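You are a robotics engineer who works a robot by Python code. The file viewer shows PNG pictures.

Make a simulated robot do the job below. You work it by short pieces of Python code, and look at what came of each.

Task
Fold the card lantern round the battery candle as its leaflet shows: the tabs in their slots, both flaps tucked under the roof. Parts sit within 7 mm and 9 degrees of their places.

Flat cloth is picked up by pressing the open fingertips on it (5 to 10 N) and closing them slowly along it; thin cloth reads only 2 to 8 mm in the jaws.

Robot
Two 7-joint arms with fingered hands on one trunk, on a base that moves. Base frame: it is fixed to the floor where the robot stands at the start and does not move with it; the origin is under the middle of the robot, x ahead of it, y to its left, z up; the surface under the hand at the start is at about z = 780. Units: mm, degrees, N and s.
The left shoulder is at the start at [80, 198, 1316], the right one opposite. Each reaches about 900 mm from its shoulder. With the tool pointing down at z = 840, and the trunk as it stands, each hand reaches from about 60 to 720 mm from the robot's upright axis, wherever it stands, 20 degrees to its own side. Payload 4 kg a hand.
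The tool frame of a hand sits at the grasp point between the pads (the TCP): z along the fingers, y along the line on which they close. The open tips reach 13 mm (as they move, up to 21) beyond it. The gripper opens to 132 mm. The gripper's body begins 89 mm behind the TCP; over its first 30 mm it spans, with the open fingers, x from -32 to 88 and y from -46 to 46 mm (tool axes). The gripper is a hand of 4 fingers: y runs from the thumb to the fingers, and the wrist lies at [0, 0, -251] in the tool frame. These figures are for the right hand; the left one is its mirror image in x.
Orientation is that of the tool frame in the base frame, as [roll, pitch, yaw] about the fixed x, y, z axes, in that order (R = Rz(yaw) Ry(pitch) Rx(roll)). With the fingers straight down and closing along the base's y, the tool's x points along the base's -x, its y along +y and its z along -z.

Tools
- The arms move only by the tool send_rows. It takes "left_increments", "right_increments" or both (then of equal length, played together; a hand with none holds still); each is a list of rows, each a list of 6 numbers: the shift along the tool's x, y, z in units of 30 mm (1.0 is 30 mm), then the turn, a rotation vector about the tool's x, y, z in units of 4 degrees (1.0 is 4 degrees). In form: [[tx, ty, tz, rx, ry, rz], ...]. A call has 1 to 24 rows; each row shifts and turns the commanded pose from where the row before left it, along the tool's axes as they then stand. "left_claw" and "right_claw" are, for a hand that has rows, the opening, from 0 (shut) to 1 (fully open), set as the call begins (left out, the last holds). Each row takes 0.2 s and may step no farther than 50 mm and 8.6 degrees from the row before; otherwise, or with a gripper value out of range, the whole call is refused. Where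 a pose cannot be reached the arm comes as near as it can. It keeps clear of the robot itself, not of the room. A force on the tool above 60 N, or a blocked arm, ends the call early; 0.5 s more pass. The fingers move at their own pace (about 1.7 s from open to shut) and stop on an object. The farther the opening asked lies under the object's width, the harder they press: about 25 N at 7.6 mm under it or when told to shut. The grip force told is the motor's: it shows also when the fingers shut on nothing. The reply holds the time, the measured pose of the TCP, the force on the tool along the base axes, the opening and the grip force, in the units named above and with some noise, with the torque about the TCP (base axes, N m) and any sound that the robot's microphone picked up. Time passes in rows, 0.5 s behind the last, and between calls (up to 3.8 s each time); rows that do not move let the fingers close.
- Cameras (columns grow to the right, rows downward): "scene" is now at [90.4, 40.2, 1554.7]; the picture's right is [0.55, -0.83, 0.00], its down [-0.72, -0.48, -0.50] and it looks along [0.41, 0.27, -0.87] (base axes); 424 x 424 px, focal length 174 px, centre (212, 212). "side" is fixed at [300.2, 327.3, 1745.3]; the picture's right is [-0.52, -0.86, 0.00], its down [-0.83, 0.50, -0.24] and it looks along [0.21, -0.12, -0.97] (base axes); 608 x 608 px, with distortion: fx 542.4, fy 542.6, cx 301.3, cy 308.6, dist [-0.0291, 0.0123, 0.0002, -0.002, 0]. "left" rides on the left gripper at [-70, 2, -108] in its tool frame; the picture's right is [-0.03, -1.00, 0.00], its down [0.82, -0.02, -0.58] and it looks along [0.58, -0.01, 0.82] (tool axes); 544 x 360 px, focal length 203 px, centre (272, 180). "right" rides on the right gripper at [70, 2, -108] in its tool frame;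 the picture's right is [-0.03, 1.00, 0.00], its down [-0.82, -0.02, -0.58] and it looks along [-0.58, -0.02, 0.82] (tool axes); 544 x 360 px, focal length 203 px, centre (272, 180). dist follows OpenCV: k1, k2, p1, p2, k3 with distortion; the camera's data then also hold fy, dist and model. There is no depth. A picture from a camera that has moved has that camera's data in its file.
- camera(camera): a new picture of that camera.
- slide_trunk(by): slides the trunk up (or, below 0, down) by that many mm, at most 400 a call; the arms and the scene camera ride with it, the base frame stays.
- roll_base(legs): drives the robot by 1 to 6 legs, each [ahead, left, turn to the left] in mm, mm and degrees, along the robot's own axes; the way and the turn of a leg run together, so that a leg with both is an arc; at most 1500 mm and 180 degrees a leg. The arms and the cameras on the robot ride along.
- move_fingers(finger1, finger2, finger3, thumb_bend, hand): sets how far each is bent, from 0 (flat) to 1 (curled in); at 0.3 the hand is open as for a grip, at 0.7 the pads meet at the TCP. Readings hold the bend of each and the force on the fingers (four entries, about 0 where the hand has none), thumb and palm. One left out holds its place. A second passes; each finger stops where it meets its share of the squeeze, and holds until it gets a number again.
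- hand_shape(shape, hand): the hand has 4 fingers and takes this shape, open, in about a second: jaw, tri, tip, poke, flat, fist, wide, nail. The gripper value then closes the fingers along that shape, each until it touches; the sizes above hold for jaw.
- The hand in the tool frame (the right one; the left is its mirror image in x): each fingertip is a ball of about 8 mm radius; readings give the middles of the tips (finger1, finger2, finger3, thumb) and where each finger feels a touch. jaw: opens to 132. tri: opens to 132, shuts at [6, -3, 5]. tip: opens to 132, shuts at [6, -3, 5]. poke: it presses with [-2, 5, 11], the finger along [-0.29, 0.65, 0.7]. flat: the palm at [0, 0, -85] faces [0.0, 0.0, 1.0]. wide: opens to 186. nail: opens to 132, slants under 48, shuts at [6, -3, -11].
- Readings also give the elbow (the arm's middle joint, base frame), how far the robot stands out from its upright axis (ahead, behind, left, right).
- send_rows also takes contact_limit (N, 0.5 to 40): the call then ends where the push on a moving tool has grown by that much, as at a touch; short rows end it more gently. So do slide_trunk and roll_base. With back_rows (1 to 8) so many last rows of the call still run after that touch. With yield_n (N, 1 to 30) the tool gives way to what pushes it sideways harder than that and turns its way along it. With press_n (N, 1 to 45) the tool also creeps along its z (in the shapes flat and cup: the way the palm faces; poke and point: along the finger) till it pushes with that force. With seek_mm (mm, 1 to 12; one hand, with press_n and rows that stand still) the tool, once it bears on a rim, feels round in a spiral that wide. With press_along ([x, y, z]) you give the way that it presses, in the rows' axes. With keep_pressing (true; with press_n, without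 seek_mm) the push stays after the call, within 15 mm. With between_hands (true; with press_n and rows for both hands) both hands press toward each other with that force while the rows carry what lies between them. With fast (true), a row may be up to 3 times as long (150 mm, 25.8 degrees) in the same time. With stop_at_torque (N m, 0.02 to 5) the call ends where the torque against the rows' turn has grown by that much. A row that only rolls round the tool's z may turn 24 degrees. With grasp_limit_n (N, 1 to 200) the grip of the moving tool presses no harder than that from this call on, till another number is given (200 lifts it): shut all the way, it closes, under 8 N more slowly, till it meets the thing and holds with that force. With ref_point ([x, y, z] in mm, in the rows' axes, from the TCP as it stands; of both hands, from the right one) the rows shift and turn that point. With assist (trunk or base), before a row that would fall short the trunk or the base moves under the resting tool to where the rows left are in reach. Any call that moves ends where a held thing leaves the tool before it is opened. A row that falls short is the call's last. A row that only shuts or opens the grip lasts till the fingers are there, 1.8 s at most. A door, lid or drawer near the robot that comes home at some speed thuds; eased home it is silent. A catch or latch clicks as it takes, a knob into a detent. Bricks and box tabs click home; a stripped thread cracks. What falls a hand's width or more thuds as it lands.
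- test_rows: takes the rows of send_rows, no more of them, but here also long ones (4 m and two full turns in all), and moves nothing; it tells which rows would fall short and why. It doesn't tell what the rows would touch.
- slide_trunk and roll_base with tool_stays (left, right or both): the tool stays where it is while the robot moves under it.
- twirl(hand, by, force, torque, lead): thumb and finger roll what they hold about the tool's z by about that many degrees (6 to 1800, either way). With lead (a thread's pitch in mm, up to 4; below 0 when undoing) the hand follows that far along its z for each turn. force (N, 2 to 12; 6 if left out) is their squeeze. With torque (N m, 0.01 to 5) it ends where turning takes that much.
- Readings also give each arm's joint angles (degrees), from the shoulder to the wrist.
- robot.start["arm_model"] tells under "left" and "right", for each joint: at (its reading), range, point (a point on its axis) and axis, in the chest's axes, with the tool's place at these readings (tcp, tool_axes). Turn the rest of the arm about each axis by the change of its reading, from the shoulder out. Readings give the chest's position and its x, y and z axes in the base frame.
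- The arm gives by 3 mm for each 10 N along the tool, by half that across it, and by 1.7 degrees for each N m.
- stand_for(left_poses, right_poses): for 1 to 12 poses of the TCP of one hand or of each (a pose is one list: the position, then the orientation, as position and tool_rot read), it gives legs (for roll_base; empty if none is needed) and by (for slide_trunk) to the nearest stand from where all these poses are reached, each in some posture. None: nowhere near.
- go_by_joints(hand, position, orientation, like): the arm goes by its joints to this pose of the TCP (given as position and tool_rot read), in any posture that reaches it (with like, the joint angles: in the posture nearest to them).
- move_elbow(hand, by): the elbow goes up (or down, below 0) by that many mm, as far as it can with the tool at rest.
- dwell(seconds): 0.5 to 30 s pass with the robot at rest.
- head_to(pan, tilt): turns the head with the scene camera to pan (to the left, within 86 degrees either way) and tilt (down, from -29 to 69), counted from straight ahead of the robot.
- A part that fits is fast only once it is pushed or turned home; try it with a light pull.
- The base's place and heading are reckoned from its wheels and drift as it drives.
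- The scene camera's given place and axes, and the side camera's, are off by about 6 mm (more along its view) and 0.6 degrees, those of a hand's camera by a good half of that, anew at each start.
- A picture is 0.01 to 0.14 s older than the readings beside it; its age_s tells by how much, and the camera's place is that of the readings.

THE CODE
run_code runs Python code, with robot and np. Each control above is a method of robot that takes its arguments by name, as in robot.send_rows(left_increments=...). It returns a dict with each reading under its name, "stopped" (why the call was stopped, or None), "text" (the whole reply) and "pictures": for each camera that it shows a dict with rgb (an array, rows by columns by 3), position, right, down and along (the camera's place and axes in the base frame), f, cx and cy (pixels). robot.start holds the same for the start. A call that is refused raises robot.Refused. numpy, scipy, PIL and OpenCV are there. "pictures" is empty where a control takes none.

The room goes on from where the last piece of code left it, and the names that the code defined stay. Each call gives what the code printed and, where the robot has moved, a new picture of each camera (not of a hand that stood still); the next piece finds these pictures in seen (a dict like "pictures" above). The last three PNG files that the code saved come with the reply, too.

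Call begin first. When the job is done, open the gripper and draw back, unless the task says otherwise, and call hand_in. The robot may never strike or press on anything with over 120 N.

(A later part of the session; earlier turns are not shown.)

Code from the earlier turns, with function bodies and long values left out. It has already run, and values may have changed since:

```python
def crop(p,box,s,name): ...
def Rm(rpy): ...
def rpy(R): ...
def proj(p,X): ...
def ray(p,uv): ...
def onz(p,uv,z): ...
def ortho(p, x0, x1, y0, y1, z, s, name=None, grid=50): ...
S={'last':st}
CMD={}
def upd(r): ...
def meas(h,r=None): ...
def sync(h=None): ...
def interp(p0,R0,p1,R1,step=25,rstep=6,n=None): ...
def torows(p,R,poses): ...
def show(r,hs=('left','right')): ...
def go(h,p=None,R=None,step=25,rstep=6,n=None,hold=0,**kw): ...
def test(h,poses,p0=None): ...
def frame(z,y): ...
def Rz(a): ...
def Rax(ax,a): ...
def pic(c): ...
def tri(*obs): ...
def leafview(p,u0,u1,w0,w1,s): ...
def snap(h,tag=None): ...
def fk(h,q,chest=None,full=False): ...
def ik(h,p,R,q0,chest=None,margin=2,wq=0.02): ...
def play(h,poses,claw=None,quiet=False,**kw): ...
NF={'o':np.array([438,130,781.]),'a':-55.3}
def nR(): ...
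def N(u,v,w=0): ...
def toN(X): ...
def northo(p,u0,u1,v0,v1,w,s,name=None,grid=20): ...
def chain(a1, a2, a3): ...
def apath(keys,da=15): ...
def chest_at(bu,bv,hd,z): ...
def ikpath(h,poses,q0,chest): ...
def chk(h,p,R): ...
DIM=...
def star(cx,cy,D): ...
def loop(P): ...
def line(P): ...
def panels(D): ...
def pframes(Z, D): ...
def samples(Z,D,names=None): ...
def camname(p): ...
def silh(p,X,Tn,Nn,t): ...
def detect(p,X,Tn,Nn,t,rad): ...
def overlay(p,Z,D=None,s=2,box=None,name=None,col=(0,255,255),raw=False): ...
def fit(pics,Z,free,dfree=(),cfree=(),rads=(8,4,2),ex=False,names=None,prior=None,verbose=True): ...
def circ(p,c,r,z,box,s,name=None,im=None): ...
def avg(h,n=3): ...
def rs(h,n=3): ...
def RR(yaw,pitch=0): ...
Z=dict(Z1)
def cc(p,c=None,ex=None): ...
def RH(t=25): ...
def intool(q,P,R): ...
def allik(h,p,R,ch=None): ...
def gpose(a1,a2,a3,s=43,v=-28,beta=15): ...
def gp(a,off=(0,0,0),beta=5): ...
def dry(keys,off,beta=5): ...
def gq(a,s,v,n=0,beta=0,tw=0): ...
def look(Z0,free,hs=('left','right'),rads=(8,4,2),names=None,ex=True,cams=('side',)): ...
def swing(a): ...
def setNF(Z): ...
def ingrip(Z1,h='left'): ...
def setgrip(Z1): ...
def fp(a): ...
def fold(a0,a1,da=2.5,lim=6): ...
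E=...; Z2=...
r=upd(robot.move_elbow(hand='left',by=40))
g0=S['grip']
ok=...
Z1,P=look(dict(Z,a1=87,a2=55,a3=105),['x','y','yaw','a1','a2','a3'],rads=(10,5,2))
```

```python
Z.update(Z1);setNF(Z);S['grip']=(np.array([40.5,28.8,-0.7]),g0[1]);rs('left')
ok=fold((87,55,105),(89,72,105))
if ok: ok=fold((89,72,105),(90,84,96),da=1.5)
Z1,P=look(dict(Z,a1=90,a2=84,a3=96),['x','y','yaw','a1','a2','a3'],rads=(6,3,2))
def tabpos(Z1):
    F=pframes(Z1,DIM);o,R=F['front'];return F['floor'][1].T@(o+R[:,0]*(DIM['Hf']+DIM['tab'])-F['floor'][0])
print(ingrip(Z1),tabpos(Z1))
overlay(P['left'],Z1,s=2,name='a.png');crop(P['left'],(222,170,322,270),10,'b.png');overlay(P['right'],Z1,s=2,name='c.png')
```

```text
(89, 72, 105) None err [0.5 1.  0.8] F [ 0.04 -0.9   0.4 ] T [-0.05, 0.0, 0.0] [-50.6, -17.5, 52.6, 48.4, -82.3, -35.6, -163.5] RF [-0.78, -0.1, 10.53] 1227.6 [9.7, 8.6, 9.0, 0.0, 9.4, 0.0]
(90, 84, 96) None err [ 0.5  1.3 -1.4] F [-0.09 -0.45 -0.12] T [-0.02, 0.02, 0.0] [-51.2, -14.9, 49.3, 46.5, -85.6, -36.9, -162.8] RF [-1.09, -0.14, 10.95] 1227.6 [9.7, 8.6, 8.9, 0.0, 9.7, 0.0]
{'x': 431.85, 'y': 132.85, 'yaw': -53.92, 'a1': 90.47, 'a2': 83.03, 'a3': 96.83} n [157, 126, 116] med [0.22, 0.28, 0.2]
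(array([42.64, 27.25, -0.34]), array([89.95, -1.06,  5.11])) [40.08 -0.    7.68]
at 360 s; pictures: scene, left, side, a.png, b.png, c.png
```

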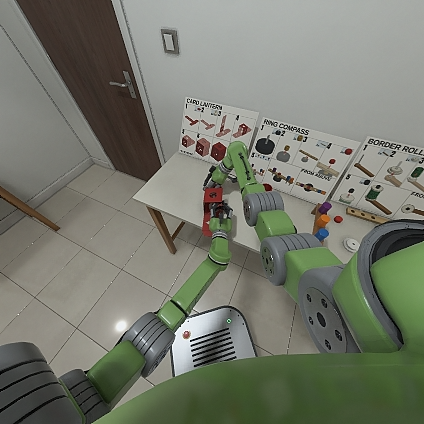

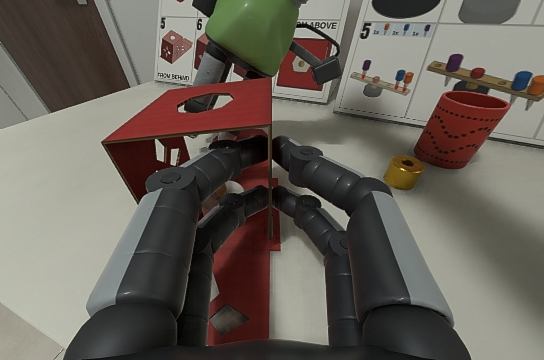

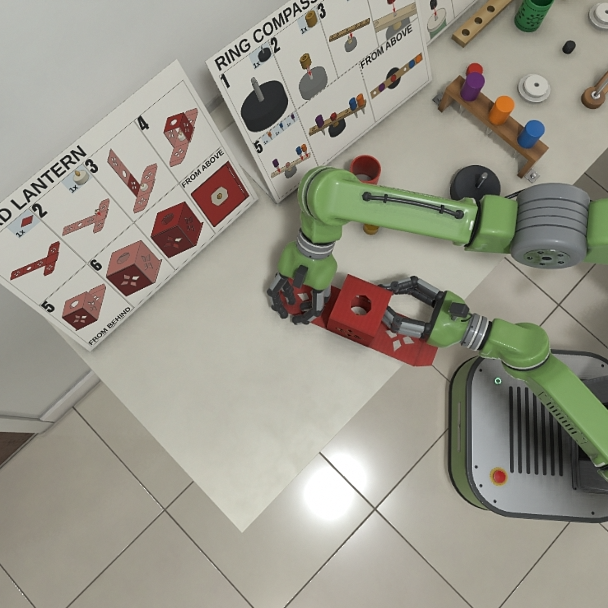

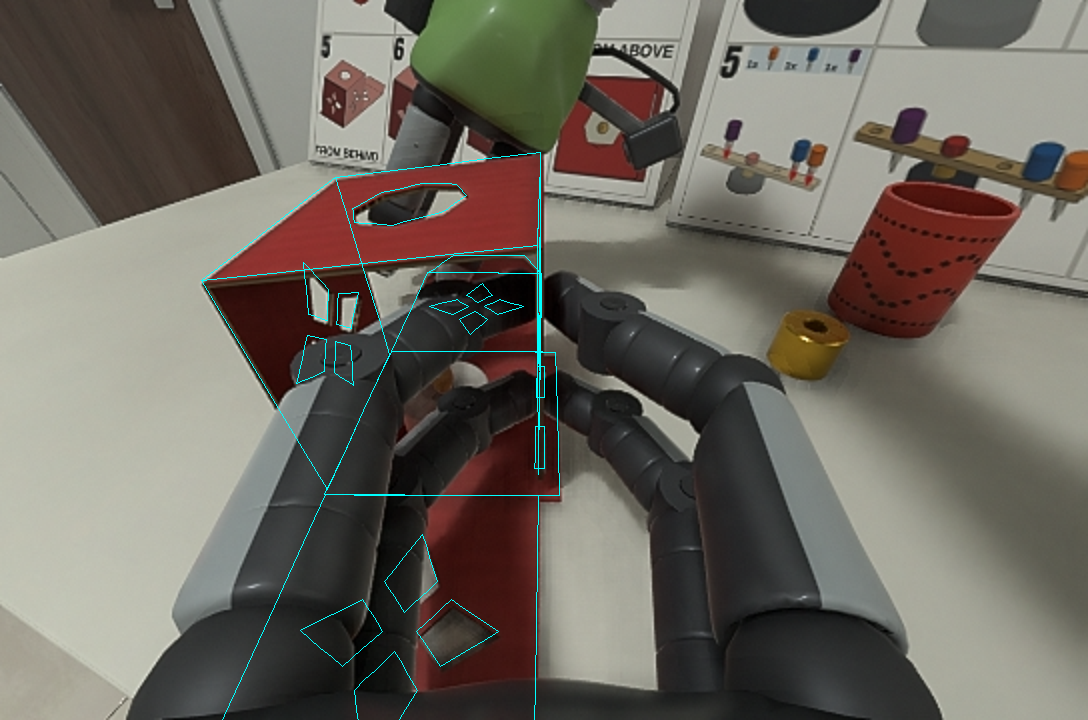

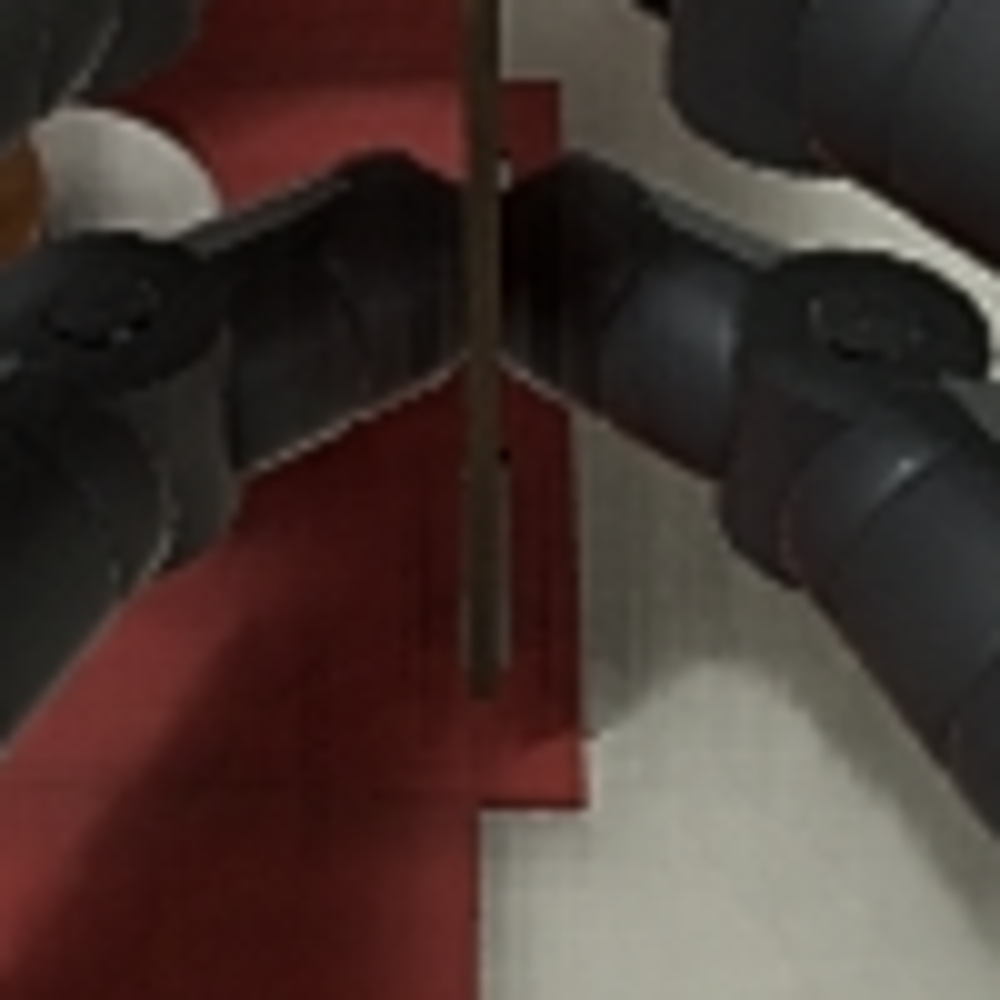

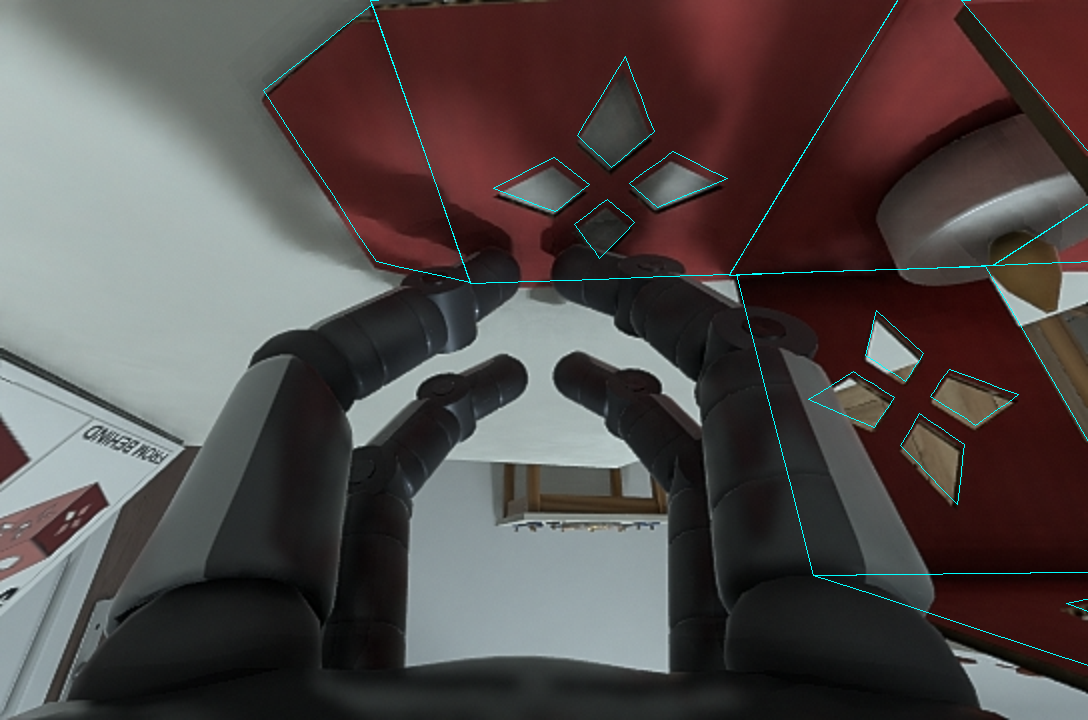

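```python
def extra(r): return [l for l in r['text'].split('\n') if not l.startswith(('left_','right_','trunk','robot x','stands','chest','head','clock'))]
p0,Q0=CMD['left']
r=go('left',p0+[0,0,-4],n=4,contact_limit=4);print(extra(r))
r2=upd(robot.dwell(seconds=1));print(toN(r2['left_position']),np.array(r2['left_mean force'])@nR())
p=pic('left');crop(p,(242,200,302,265),10,'a.png')
r=go('left',p0+[0,0,-12],n=10,contact_limit=5);print(extra(r))
r2=upd(robot.dwell(seconds=1));print(toN(r2['left_position']),np.array(r2['left_mean force'])@nR(),extra(r2))
Z1,P=look(dict(Z1,a1=90,a2=90,a3=90),['x','y','yaw','a1','a2','a3'],rads=(6,3,2));print(ingrip(Z1),tabpos(Z1))
crop(P['left'],(242,200,302,265),10,'b.png');crop(P['right'],(400,0,544,120),6,'c.png')
```

```text
t=360.9 stopped=None
 left p=[434.0, 83.3, 835.2] rot=[164.8, 84.7, -159.1] F=[-0.2, 0.4, 0.1] T=[-0.03, -0.03, 0.02] w=0.0 gf=9.8 ff=[9.9, 8.5, 8.9, 0.0, 9.3, 0.1] q=[-51.3, -14.4, 48.4, 46.4, -86.4, -37.1, -161.8]
["left joints allow a turn about the tool's z of: [40.0, -350.0]", 'stops so far: 1']
[ 41.7  -27.75  53.6 ] [-0.08  0.16  0.13]
t=364.1 stopped=None
 left p=[434.0, 82.1, 829.1] rot=[163.7, 84.9, -160.5] F=[-0.5, -1.1, 4.2] T=[0.05, 0.04, 0.0] w=0.0 gf=10.1 ff=[8.6, 9.3, 9.1, 0.0, 10.1, 0.0] q=[-51.2, -13.2, 46.5, 46.2, -88.2, -37.1, -159.8]
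 heard click, click
["left joints allow a turn about the tool's z of: [40.0, -340.0]", 'heard: click, click', 'stops so far: 1']
[ 42.72 -28.37  47.5 ] [ 1.64 -1.7   4.27] ['stops so far: 1']
{'x': 431.79, 'y': 132.6, 'yaw': -53.88, 'a1': 90.69, 'a2': 89.33, 'a3': 165.74} n [142, 123, 116] med [0.17, 0.2, 0.18]
(array([  9.75,  27.98, -40.92]), array([107.16,  73.58,  17.55])) [-46.79   0.    67.16]
at 365 s; pictures: scene, left, side, a.png, b.png, c.png
```

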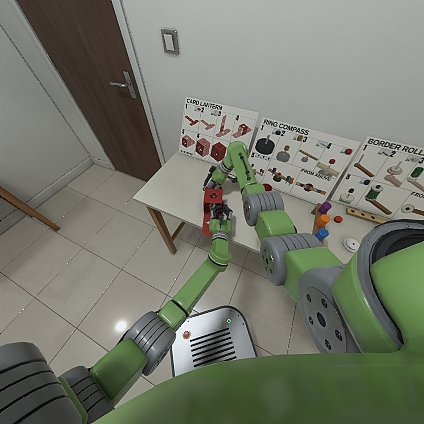

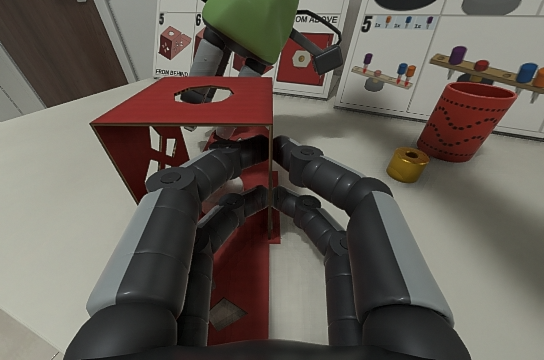

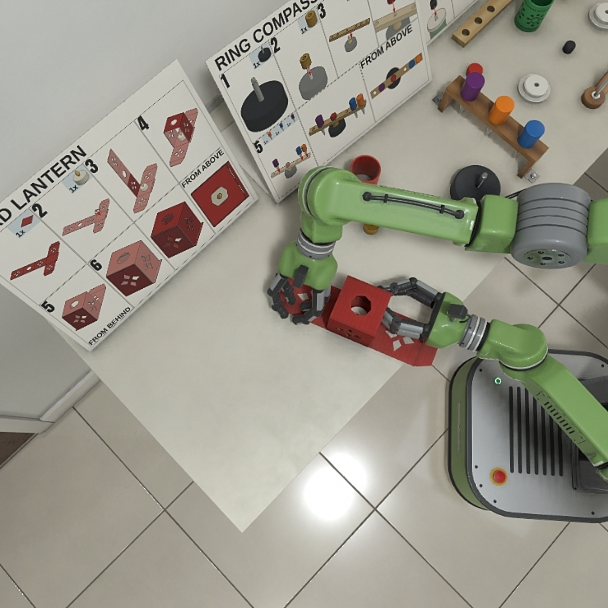

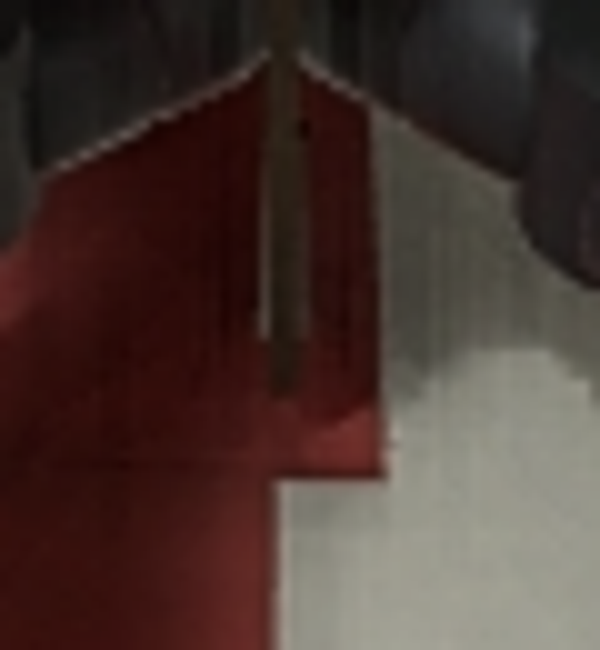

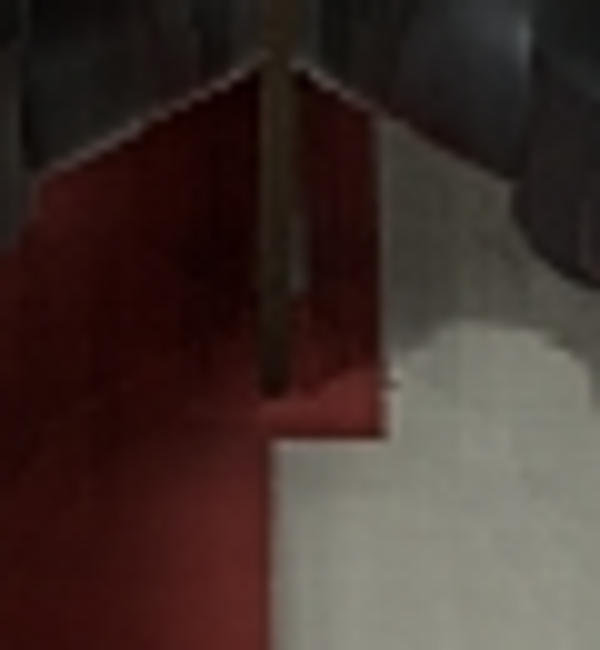

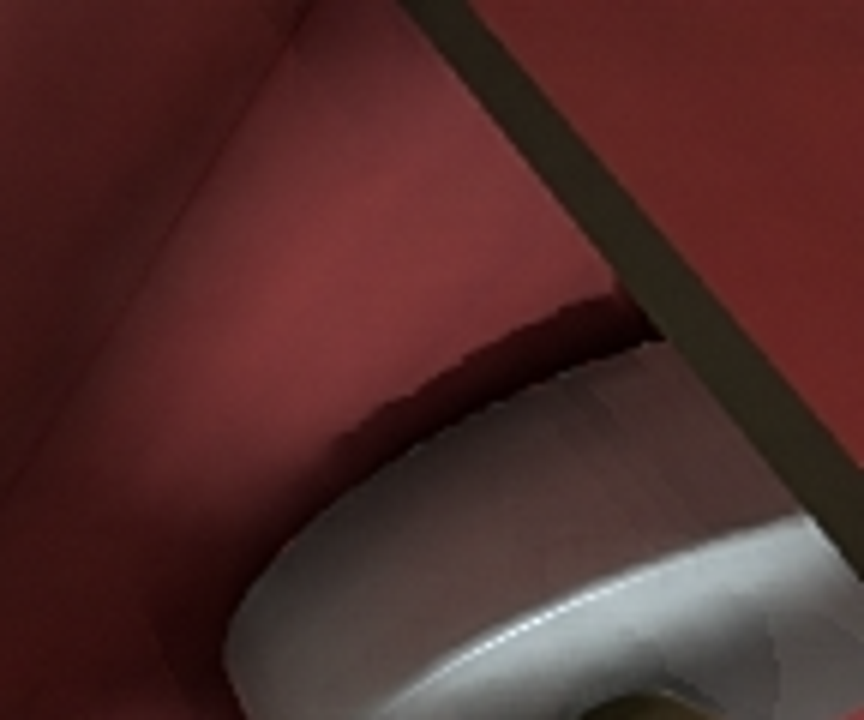

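```python
Z.update(x=Z1['x'],y=Z1['y'],yaw=Z1['yaw'],a1=90.,a2=90.,a3=90.);setNF(Z)
r=go('left',CMD['left'][0]+[0,0,1.0],claw=0.12,n=2,hold=6);print(extra(r))
p0,Q0=rs('left')
r=go('left',p0+nR()@np.array([0,-45,3]),step=5,contact_limit=4);print(extra(r))
r=go('left',p0+nR()@np.array([-10,-70,25]),step=8,claw=1.0,hold=6,grasp_limit_n=200);print(extra(r))
Z1,P=look(Z,['x','y','yaw','a1','a2','a3'],rads=(6,3,2));print(tabpos(Z1))
overlay(P['left'],Z1,s=4,box=(130,40,400,280),name='a.png');crop(P['left'],(130,40,400,280),4,'b.png')
```

```text
t=368.5 stopped=None
 left p=[433.8, 85.0, 826.9] rot=[164.5, 84.7, -159.5] F=[0.3, -0.3, 0.5] T=[0.0, -0.02, -0.02] w=15.6 gf=0.0 ff=[0.1, 0.1, 0.0, 0.1, 0.0, 0.1] q=[-51.1, -13.3, 46.6, 46.1, -88.0, -36.9, -160.0]
["left joints allow a turn about the tool's z of: [40.0, -350.0]", 'stops so far: 1']
t=372.6 stopped=None
 left p=[397.1, 58.6, 830.3] rot=[164.6, 84.7, -159.5] F=[-0.3, -0.9, -1.2] T=[0.0, -0.01, -0.01] w=15.6 gf=0.1 ff=[0.0, 0.0, 0.0, 0.0, 0.0, 0.1] q=[-55.0, -23.3, 51.5, 52.1, -84.2, -41.3, -161.1]
["left joints allow a turn about the tool's z of: [40.0, -350.0]", 'stops so far: 1']
t=375.2 stopped=None
 left p=[370.7, 51.1, 852.4] rot=[164.6, 84.7, -159.5] F=[-0.1, -0.2, 0.3] T=[-0.02, -0.02, 0.01] w=131.6 gf=0.1 ff=[0.0, 0.0, 0.0, 0.0, 0.1, 0.0] q=[-56.3, -32.3, 57.6, 57.6, -80.0, -42.7, -165.3]
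["left joints allow a turn about the tool's z of: [30.0, -350.0]", 'stops so far: 1']
{'x': 431.84, 'y': 132.56, 'yaw': -53.81, 'a1': 90.77, 'a2': 89.31, 'a3': 87.53} n [187, 318, 119] med [0.21, 0.21, 0.17]
[45.4  0.  -1.5]
at 375 s; pictures: scene, left, side, a.png, b.png
```

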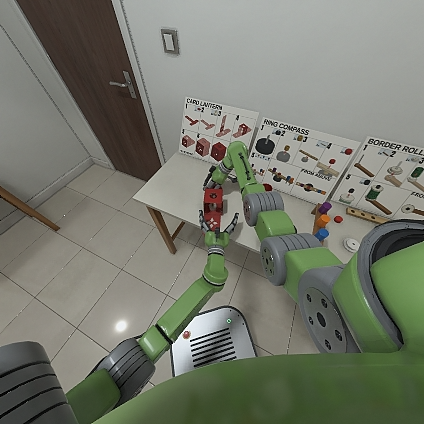

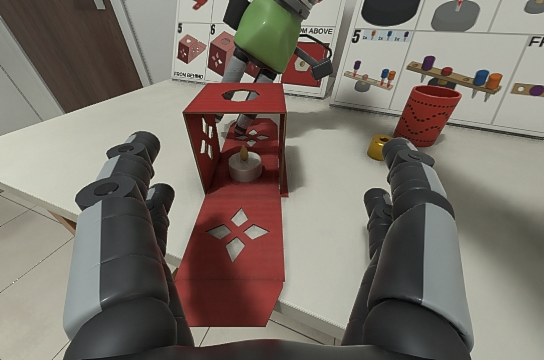

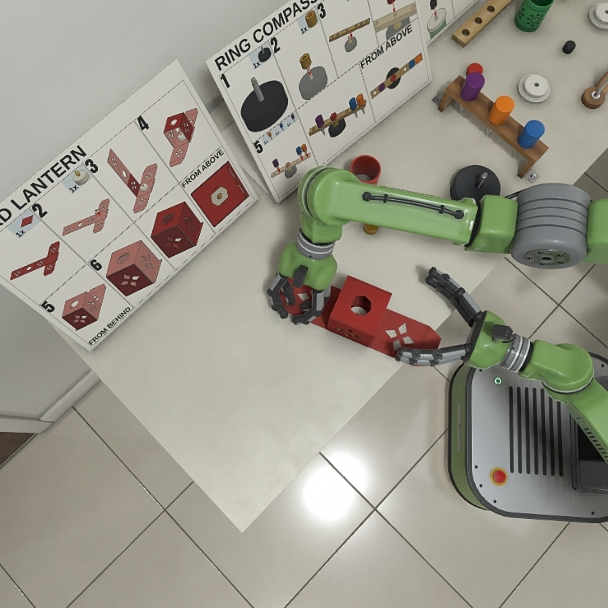

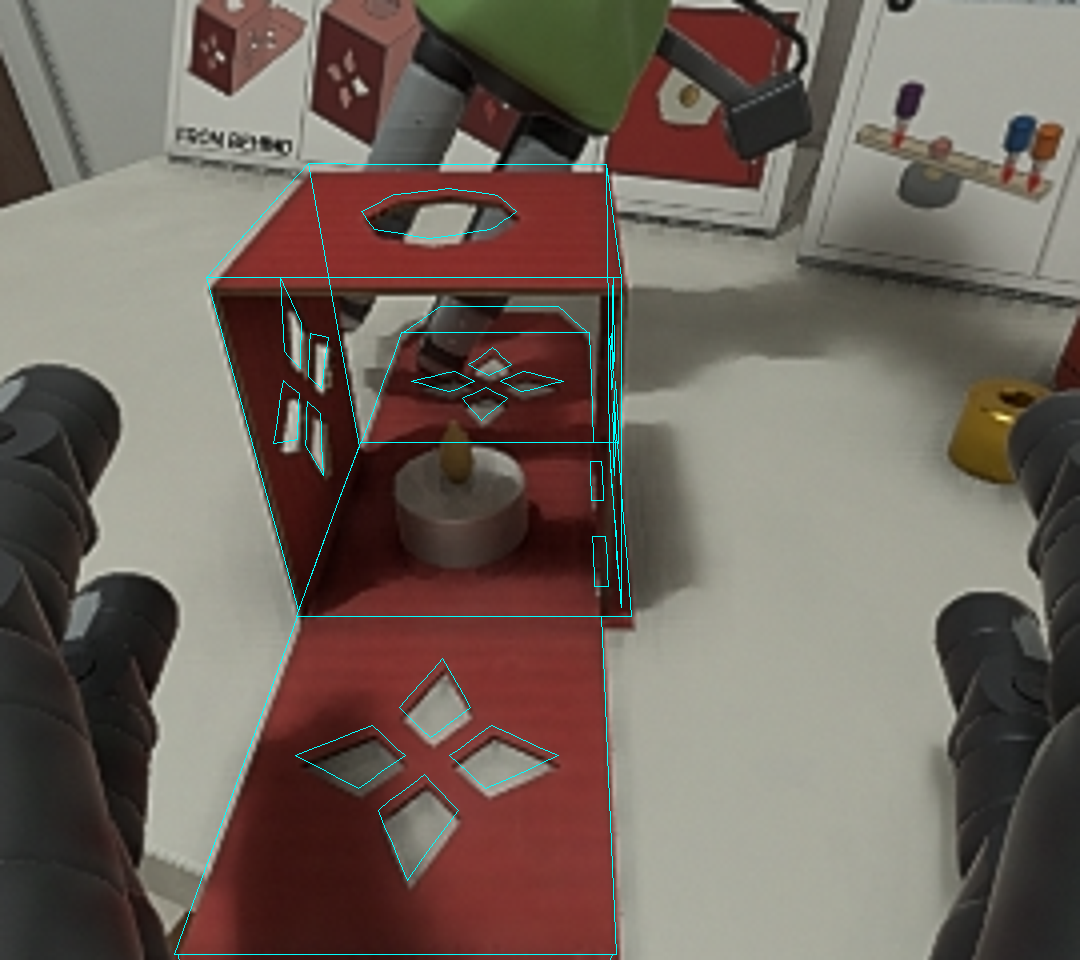

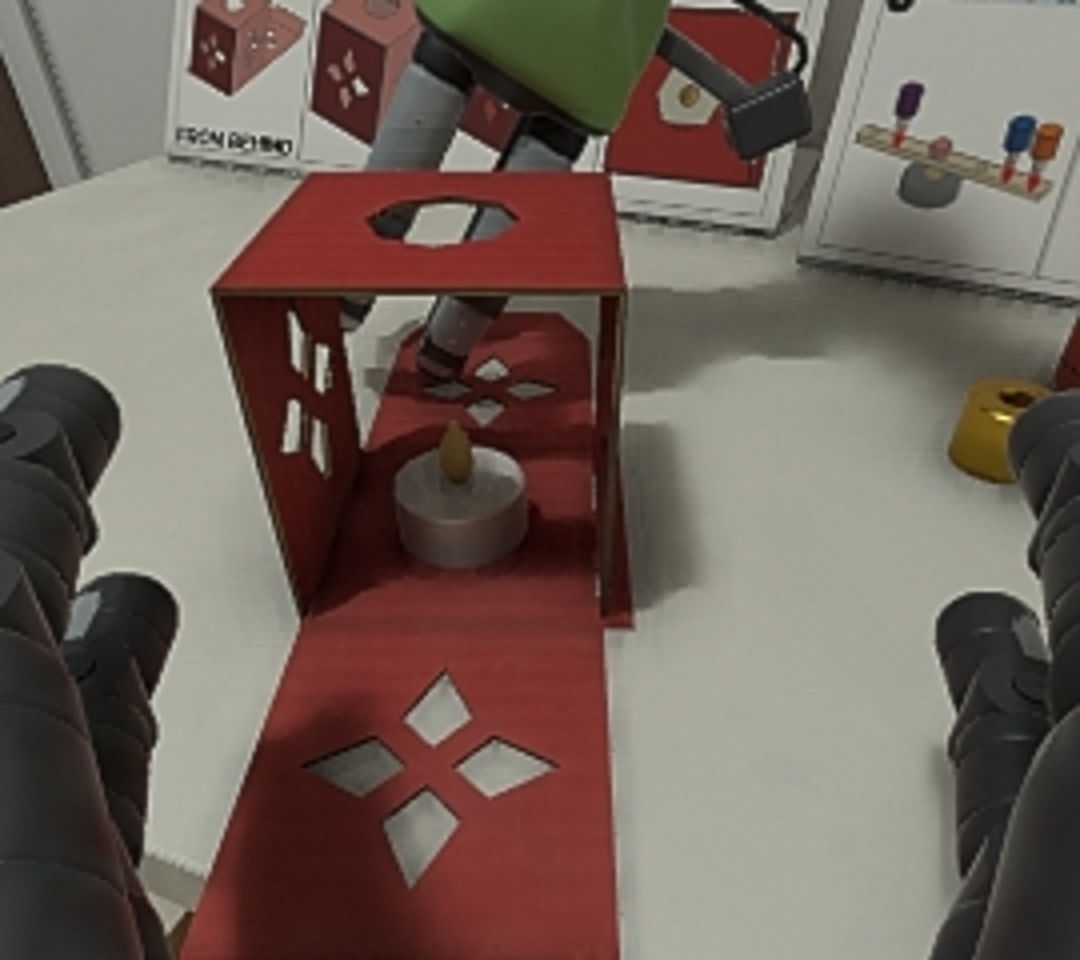

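```python
Z.update(x=Z1['x'],y=Z1['y'],yaw=Z1['yaw'],a1=90.,a2=90.,a3=90.);setNF(Z)
ZHOME=dict(Z);NF0=dict(NF)
def RL(pitch):  # left tool: x along +u, z towards +v, pitched down
    return nR()@Rax([1,0,0],-pitch)@frame([0,1,0],[0,0,-1])
print(nR().T@RL(0))
rs('left');rs('right')
go('left',N(10,-130,130),claw=0.25,step=15)
r=test('left',interp(*CMD['left'],N(-150,-190,150),RL(40),n=8))
if 'every row' in r['text']: go('left',N(-150,-190,150),RL(40),step=15,rstep=4)
go('right',N(-33,118,50),RH(30),step=6)
go('right',N(-20,120,170),RH(20),step=15)
RG=frame([0,0,-1],nR()@[-1,0,0]);print(rpy(RG),nR().T@RG)
r=test('right',interp(*CMD['right'],N(0,0,160),RG,n=8))
```

```text
[[ 1.  0.  0.]
 [ 0.  0.  1.]
 [ 0. -1.  0.]]
t=379.7 stopped=None
 left p=[331.1, 48.9, 910.9] rot=[165.1, 84.7, -159.0] F=[-0.5, 0.2, 0.0] T=[-0.02, 0.01, -0.01] w=59.5 gf=0.2 ff=[0.1, 0.0, 0.0, 0.0, 0.0, 0.0] q=[-57.0, -49.2, 72.4, 63.9, -74.0, -43.7, -172.0]
every row is in reach
left fingertips at the last pose, as now bent (base frame): [[166.0, 146.0, 905.0], [188.0, 117.0, 905.0], [218.0, 140.0, 952.0], [201.0, 173.0, 959.0]]
t=385.8 stopped=None
 left p=[188.8, 141.0, 932.4] rot=[-130.0, 0.0, -53.7] F=[-0.6, 0.2, 0.1] T=[0.04, 0.0, 0.01] w=33.0 gf=0.1 ff=[0.0, 0.1, 0.1, 0.0, 0.0, 0.1] q=[-21.8, -61.2, 74.6, 103.9, 20.4, -79.5, -154.7]
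t=387.2 stopped=None
 right p=[505.2, 228.7, 824.4] rot=[179.7, 30.3, -54.1] F=[-0.1, -0.2, 0.6] T=[0.04, 0.0, -0.02] w=7.9 gf=0.0 ff=[0.0, 0.1, 0.0, 0.0, 0.1, 0.0] q=[7.6, 45.8, 22.8, 22.3, 61.8, -102.6, -137.4]
t=389.5 stopped=None
 right p=[514.4, 218.3, 945.1] rot=[179.7, 20.2, -53.6] F=[-0.6, -0.3, 0.2] T=[0.0, 0.0, 0.03] w=7.9 gf=0.0 ff=[0.0, 0.1, 0.0, 0.1, 0.0, 0.1] q=[5.3, 50.7, 37.1, 16.2, 62.1, -122.3, -120.2]
[ 180.      0.   -143.81] [[-0. -1.  0.]
 [-1. -0.  0.]
 [ 0.  0. -1.]]
every row is in reach
right fingertips at the last pose, as now bent (base frame): [[409.0, 130.0, 931.0], [438.0, 152.0, 931.0], [452.0, 132.0, 931.0], [422.0, 111.0, 931.0]]
at 389 s; pictures: scene, right, left, side
```

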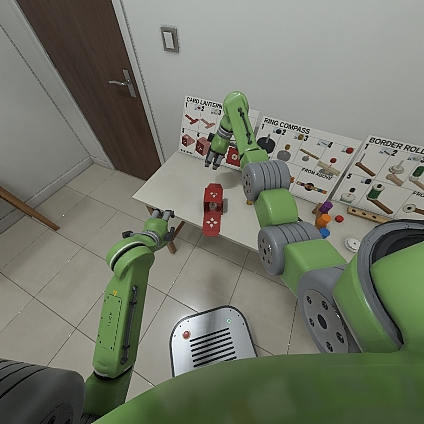

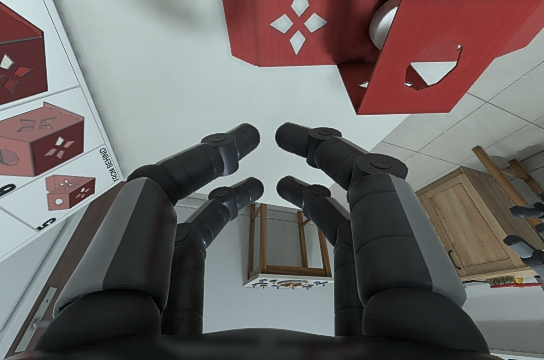

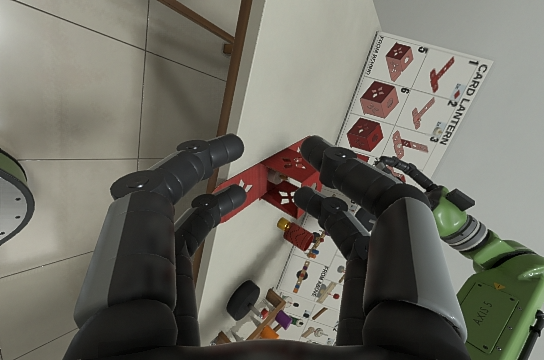

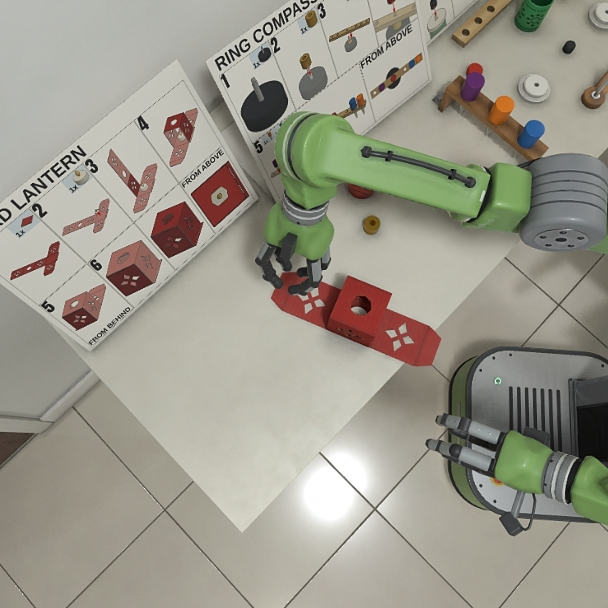

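```python
go('right',N(0,0,170),RG,step=15,rstep=5,claw=1.0)
r=upd(robot.slide_trunk(by=1320-S['last']['chest position'][2],tool_stays='both'));show(r);print(r['chest position'])
rs('left');rs('right')
go('right',N(0,0,125),RG,step=10)
print(toN(rs('right')[0]))
Z1,P=look(Z,['x','y','yaw','a1','a2'],hs=('right',),rads=(6,3,2))
overlay(P['right'],Z1,s=2.5,name='a.png')
test('right',[(N(0,0,78),RG)]+[(N(0,0,78),Rz(-a)@RG) for a in range(20,181,20)])
```

```text
t=393.8 stopped=None
 right p=[430.2, 132.1, 945.7] rot=[179.8, -0.3, -143.5] F=[0.0, -0.7, -0.1] T=[0.0, 0.0, 0.02] w=131.0 gf=0.1 ff=[0.0, 0.0, 0.0, 0.0, 0.0, 0.0] q=[-5.1, 19.9, 80.6, 10.5, 57.9, -144.9, -8.2]
t=396.3 stopped=None
 left p=[189.1, 142.9, 929.1] rot=[-130.1, -0.2, -53.6] F=[0.6, 0.0, 0.3] T=[0.01, 0.02, -0.02] w=33.0 gf=0.1 ff=[0.1, 0.0, 0.1, 0.0, 0.0, 0.0] q=[-21.8, -65.1, 77.2, 99.9, 17.9, -72.9, -156.9]
 right p=[431.2, 132.5, 944.5] rot=[179.8, -0.5, -143.4] F=[-0.4, -0.5, 0.1] T=[0.0, -0.03, -0.02] w=131.0 gf=0.1 ff=[0.0, 0.1, 0.1, 0.1, 0.1, 0.1] q=[-5.1, 17.6, 78.8, 12.5, 54.6, -140.5, -11.6]
[-27.7, -270.0, 1239.4]
t=400.7 stopped=None
 right p=[432.7, 131.3, 907.5] rot=[180.0, 0.2, -143.9] F=[0.4, -0.8, -1.0] T=[-0.01, -0.02, -0.01] w=131.0 gf=0.0 ff=[0.0, 0.0, 0.0, 0.0, 0.0, 0.0] q=[-5.2, 13.8, 75.1, 17.4, 50.0, -134.6, -15.3]
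[  0.3   -0.6  126.47]
{'x': 432.15, 'y': 133.38, 'yaw': -53.76, 'a1': 90.58, 'a2': 89.27} n [238, 145] med [0.18, 0.19]
every row is in reach
right fingertips at the last pose, as now bent (base frame): [[491.0, 83.0, 854.0], [462.0, 62.0, 854.0], [374.0, 181.0, 853.0], [403.0, 204.0, 853.0]]
at 402 s; pictures: scene, right, side, a.png
```

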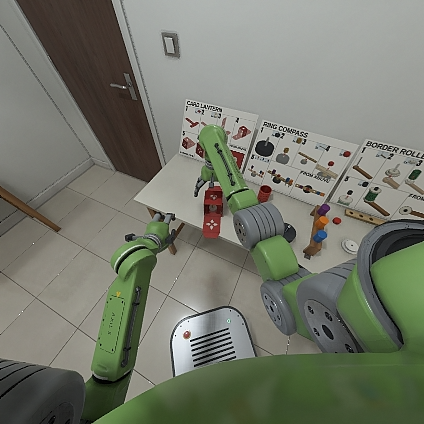

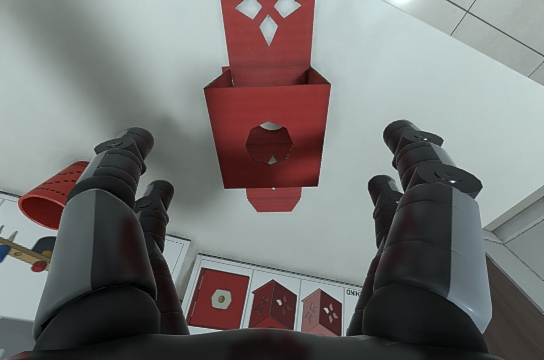

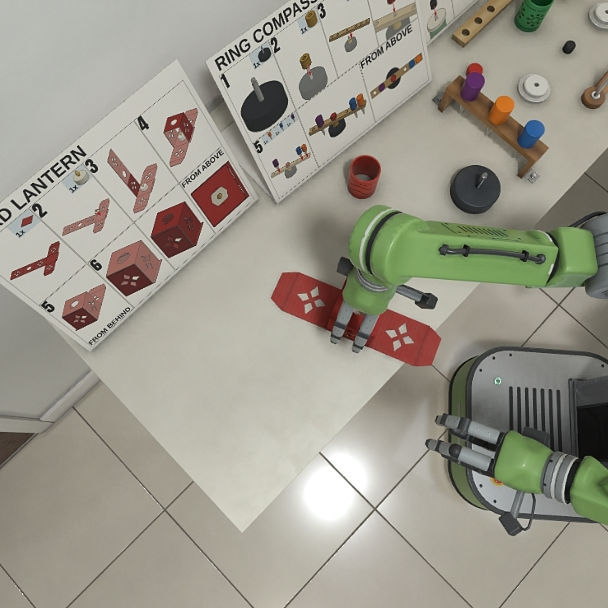

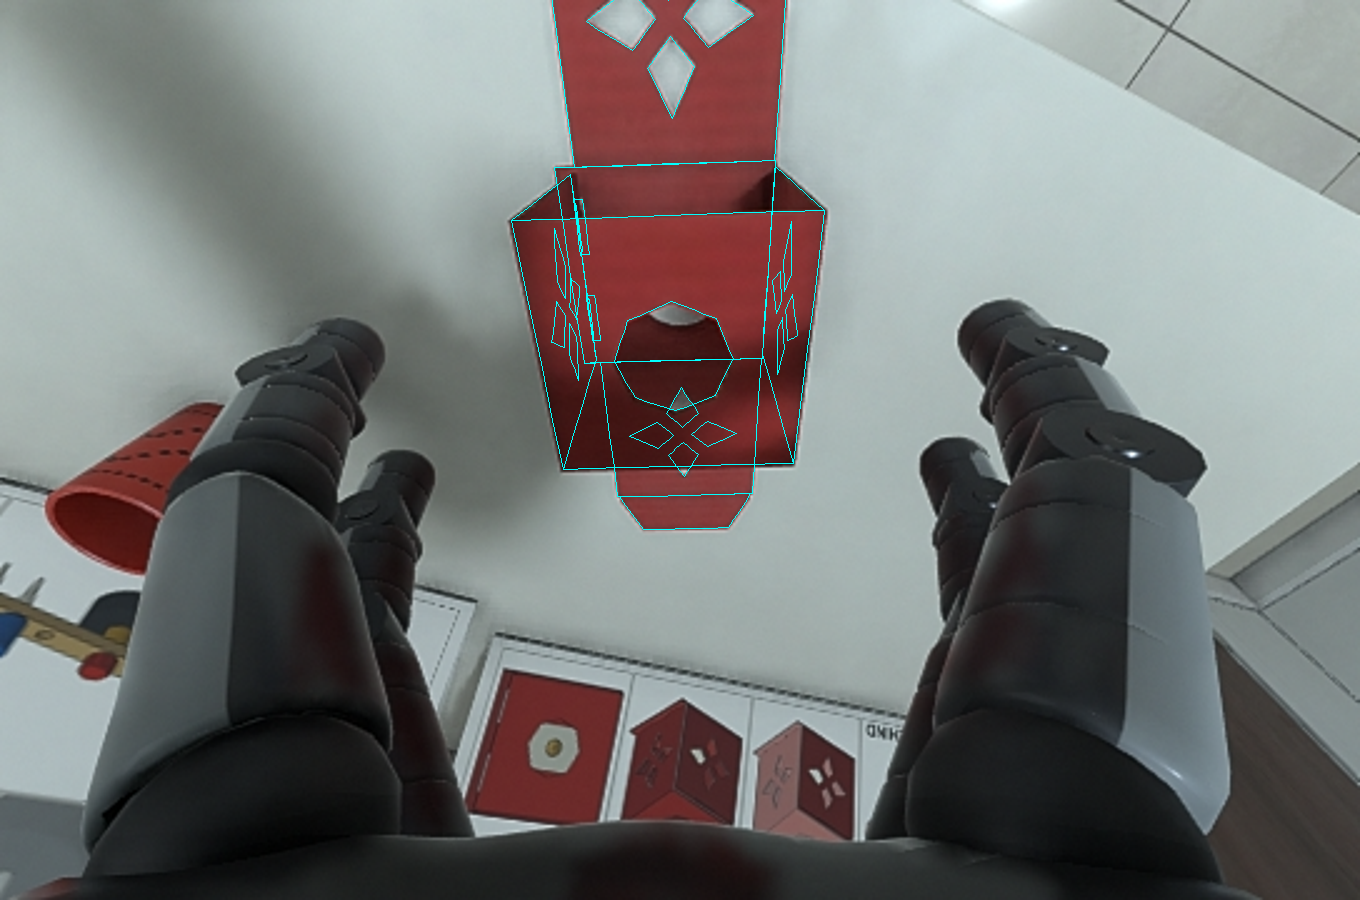

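```python
def RL(pitch): return nR()@Rax([1,0,0],-pitch)@frame([0,1,0],[0,0,1])
go('left',N(-210,-130,140),step=15)
p0,Q0=CMD['left']
play('left',[(p0,Q0@Rz(-a)) for a in np.arange(6,180.1,6)])
print(rpy(CMD['left'][1]),rpy(RL(40)))
r=upd(robot.slide_trunk(by=1300-S['last']['chest position'][2],tool_stays='both'));show(r);print(r['chest position'])
rs('left');rs('right')
```

```text
t=404.3 stopped=None
 left p=[203.5, 224.1, 921.0] rot=[-130.1, -0.1, -53.6] F=[-1.3, 0.2, -0.3] T=[0.0, 0.03, 0.03] w=33.0 gf=0.1 ff=[0.0, 0.0, 0.1, 0.1, 0.0, 0.1] q=[-9.3, -47.2, 76.7, 87.7, 30.9, -80.0, -166.6]
t=411.1 stopped=None
 left p=[204.4, 223.1, 921.3] rot=[129.8, 0.2, 126.2] F=[0.5, -0.7, 0.1] T=[-0.04, -0.01, 0.01] w=33.0 gf=0.0 ff=[0.1, 0.1, 0.0, 0.0, 0.1, 0.0] q=[-9.3, -60.1, 94.4, 75.9, 28.7, -71.4, 9.0]
[130.1    0.17 126.4 ] [130.     0.   126.19]
t=413.7 stopped=None
 left p=[203.5, 223.0, 921.3] rot=[129.9, 0.0, 126.0] F=[0.5, 0.5, -0.3] T=[0.0, 0.01, 0.01] w=33.0 gf=0.0 ff=[0.0, 0.0, 0.0, 0.0, 0.0, 0.0] q=[-9.1, -61.6, 94.3, 71.8, 27.2, -64.5, 5.3]
 right p=[431.9, 132.2, 906.9] rot=[179.9, 0.2, -143.8] F=[0.1, 0.2, -0.8] T=[0.01, -0.01, 0.04] w=131.0 gf=0.1 ff=[0.1, 0.0, 0.0, 0.0, 0.0, 0.0] q=[-5.2, 13.7, 77.4, 13.0, 47.6, -130.9, -17.9]
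[-27.5, -267.0, 1243.4]
at 417 s; pictures: scene, left, side
```

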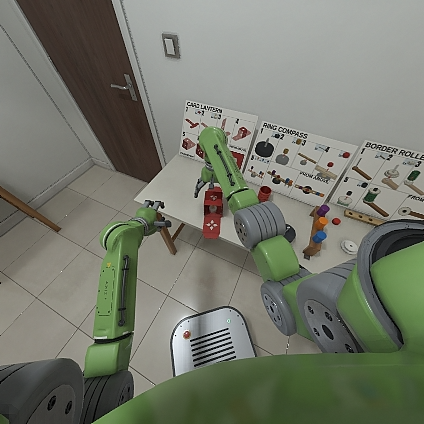

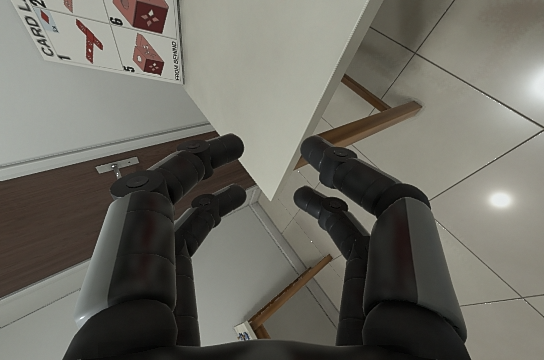

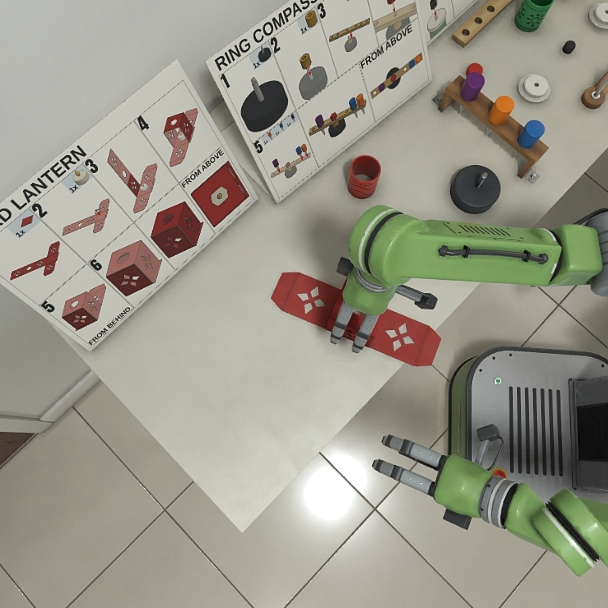

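```python
SH=-25
def flappose(b,c,d=16,v0=SH):
    cr=np.array([v0-DIM['fv']-87.5*np.cos(np.radians(b)),87.5*np.sin(np.radians(b))]);t=np.radians(b+c)
    q=cr+(d+5)*np.array([-np.cos(t),np.sin(t)]);return N(0,q[0],q[1]),RL(b+c)
LP=[flappose(0,c) for c in (0,25,50,75,100)]+[(N(0,SH-120,25),RL(0)),(N(0,SH-68,77),RL(19)),(N(0,SH-50,70),RL(15))]
cp=np.array(S['last']['chest position']);cR=np.array(S['last']['chest axes']).T;print(toN(cp))
for du,dv,dh,z in [(0,0,0,1250),(-40,-60,0,1250),(0,-20,18,1250),(-30,-40,10,1250),(-30,-40,10,1310)]:
    c=cp+nR()@np.array([du,dv,0]);c[2]=z;ch=(c,Rz(dh)@cR)
    print(du,dv,dh,z)
    q=[-35,0,20,50,-70,-40,60]
    for p_,R_ in LP:
        q,e,ea=ik('left',p_,R_,q,ch);print('   ',q.round(),round(e+ea,1))
    q,e,ea=ik('right',N(0,SH,78),RG,S['last']['right_joint angles'],ch);print('  R',q.round(),round(e+ea,1))
```

```text
[  51.28 -606.64  461.8 ]
0 0 0 1250
    [-62. -19.  13.  77. -96. -55. 133.] 0.0
    [-59. -34.  36.  86. -42. -51.  79.] 0.0
    [-50. -31.  51.  82.   2. -80.  56.] 0.0
    [ -42.  -15.   61.   60.   31. -112.   59.] 0.0
    [ -37.   13.   55.   27.   52. -133.   67.] 0.0
    [-58. -25.  29.  69. -98. -48. 129.] 0.0
    [-50. -37.  64.  62. -47. -41.  74.] 0.0
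    [-49. -31.  57.  61. -57. -37.  81.] 0.0
  R [  -6.    4.   77.   19.   44. -125.  -21.] 0.0
-40 -60 0 1250
    [-60.  -6.  11.  66. -97. -52. 132.] 0.0
    [-57. -21.  36.  73. -41. -51.  77.] 0.0
    [-51. -16.  49.  67.   1. -79.  56.] 0.0
    [ -44.    3.   53.   45.   28. -106.   58.] 0.0
    [ -39.   42.   28.   18.   44. -119.   61.] 0.0
    [-57.  -5.  12.  67. -97. -46. 126.] 0.0
    [-51. -12.  40.  66. -41. -45.  68.] 0.0
    [-50.  -7.  34.  64. -51. -39.  76.] 0.0
  R [   0.   18.   64.   16.   42. -121.  -29.] 0.0
0 -20 18 1250
    [ -68.   -7.    9.   68. -108.  -42.  135.] 0.0
    [-66. -26.  45.  67. -39. -40.  67.] 0.0
    [-61. -20.  60.  58.   3. -72.  47.] 0.0
    [ -56.    3.   60.   35.   26. -101.   49.] 0.0
    [ -52.   48.   24.   12.   40. -114.   52.] 0.0
    [ -65.   -3.    7.   72. -106.  -36.  128.] 0.1
    [-61. -13.  42.  64. -35. -37.  58.] 0.0
    [-60.  -7.  35.  62. -47. -31.  66.] 0.0
  R [  16.  -10.   86.   26.   46. -128.  -23.] 0.0
-30 -40 10 1250
    [ -67.   -5.   10.   65. -101.  -48.  133.] 0.0
    [-64. -20.  38.  70. -40. -47.  73.] 0.0
    [-58. -15.  52.  63.   1. -76.  53.] 0.0
    [ -52.    6.   53.   41.   27. -104.   55.] 0.0
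    [ -48.   49.   21.   15.   41. -115.   57.] 0.0
    [-63.  -1.   7.  70. -99. -43. 126.] 0.0
    [-58.  -8.  35.  68. -38. -43.  64.] 0.0
    [-57.  -3.  29.  65. -49. -37.  72.] 0.0
  R [  10.    2.   78.   21.   44. -126.  -27.] 0.0
-30 -40 10 1310
    [ -67.    6.    3.   48. -111.  -57.  153.] 0.0
    [-64. -21.  48.  46. -60. -38.  93.] 0.0
    [-58. -19.  65.  37.  -8. -58.  54.] 0.0
    [-52.   6.  60.  18.  18. -84.  48.] 0.0
    [-48.  66. -11.  18.  33. -98.  48.] 2.1
    [ -63.   15.  -14.   61. -111.  -50.  146.] 0.0
    [-58.   3.  12.  72. -48. -38.  73.] 0.0
    [-57.   9.   6.  67. -64. -33.  86.] 0.0
  R [  10.    2.   70.   23.   39. -116.  -32.] 0.0
at 417 s; pictures: none, as the robot has not moved
```

```python
Z.update(x=Z1['x'],y=Z1['y'],yaw=Z1['yaw']);setNF(Z);RG=frame([0,0,-1],nR()@[-1,0,0])
go('right',N(0,0,105),RG,step=8,claw=0.8,hold=4)
print(toN(rs('right')[0]))
go('right',N(0,0,83),RG,step=4,contact_limit=3)
print(toN(rs('right')[0]))
r=go('right',claw=0.3,hold=10,grasp_limit_n=5);print(extra(r),r['right_fingertips'],r.get('right_touch'))
print(toN(rs('right')[0]),S['last']['right_mean force'])
Z1,P=look(Z,['x','y','yaw','a1','a2'],hs=('right',),rads=(6,3,2))
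overlay(P['right'],Z1,s=2.5,name='a.png')
```

```text
t=418.5 stopped=None
 right p=[430.8, 130.9, 885.7] rot=[-179.9, -0.1, -143.8] F=[0.0, -0.4, 0.2] T=[0.01, 0.0, -0.01] w=104.5 gf=0.0 ff=[0.0, 0.0, 0.0, 0.1, 0.0, 0.0] q=[-5.2, 13.2, 74.5, 15.9, 47.3, -130.5, -18.2]
[  1.2   -2.55 104.1 ]
t=421.6 stopped=None
 right p=[433.2, 135.7, 865.2] rot=[-179.9, -0.1, -143.8] F=[0.5, 0.0, 0.1] T=[-0.01, 0.02, 0.02] w=104.4 gf=0.0 ff=[0.0, 0.1, 0.0, 0.0, 0.0, 0.1] q=[-5.3, 13.7, 70.7, 17.1, 45.1, -127.0, -20.3]
[-1.23  2.08 83.77]
t=425.9 stopped=None
 right p=[433.0, 135.6, 865.4] rot=[-179.9, -0.1, -143.8] F=[-1.1, -0.3, 0.0] T=[0.0, -0.01, 0.01] w=79.2 gf=5.2 ff=[3.3, 3.0, 5.6, 0.1, 0.7, 0.1] q=[-5.3, 13.7, 70.8, 17.1, 45.1, -127.0, -20.3]
["right joints allow a turn about the tool's z of: [190.0, -180.0]", 'stops so far: 1'] [[18.1, 45.1, 5.0], [-18.4, 45.7, 5.2], [-17.5, -48.4, 5.1], [19.8, -49.7, 5.6]] [[18.1, 38.4, 4.6], [-17.3, 38.5, 6.2], [-18.1, -43.7, 4.5], [18.7, -42.6, 5.1]]
[-1.27  2.03 83.8 ] [-0.28, 0.01, -0.12]
{'x': 431.26, 'y': 134.89, 'yaw': -53.74, 'a1': 90.57, 'a2': 89.24} n [240, 138] med [0.17, 0.21]
at 427 s; pictures: scene, right, side, a.png
```

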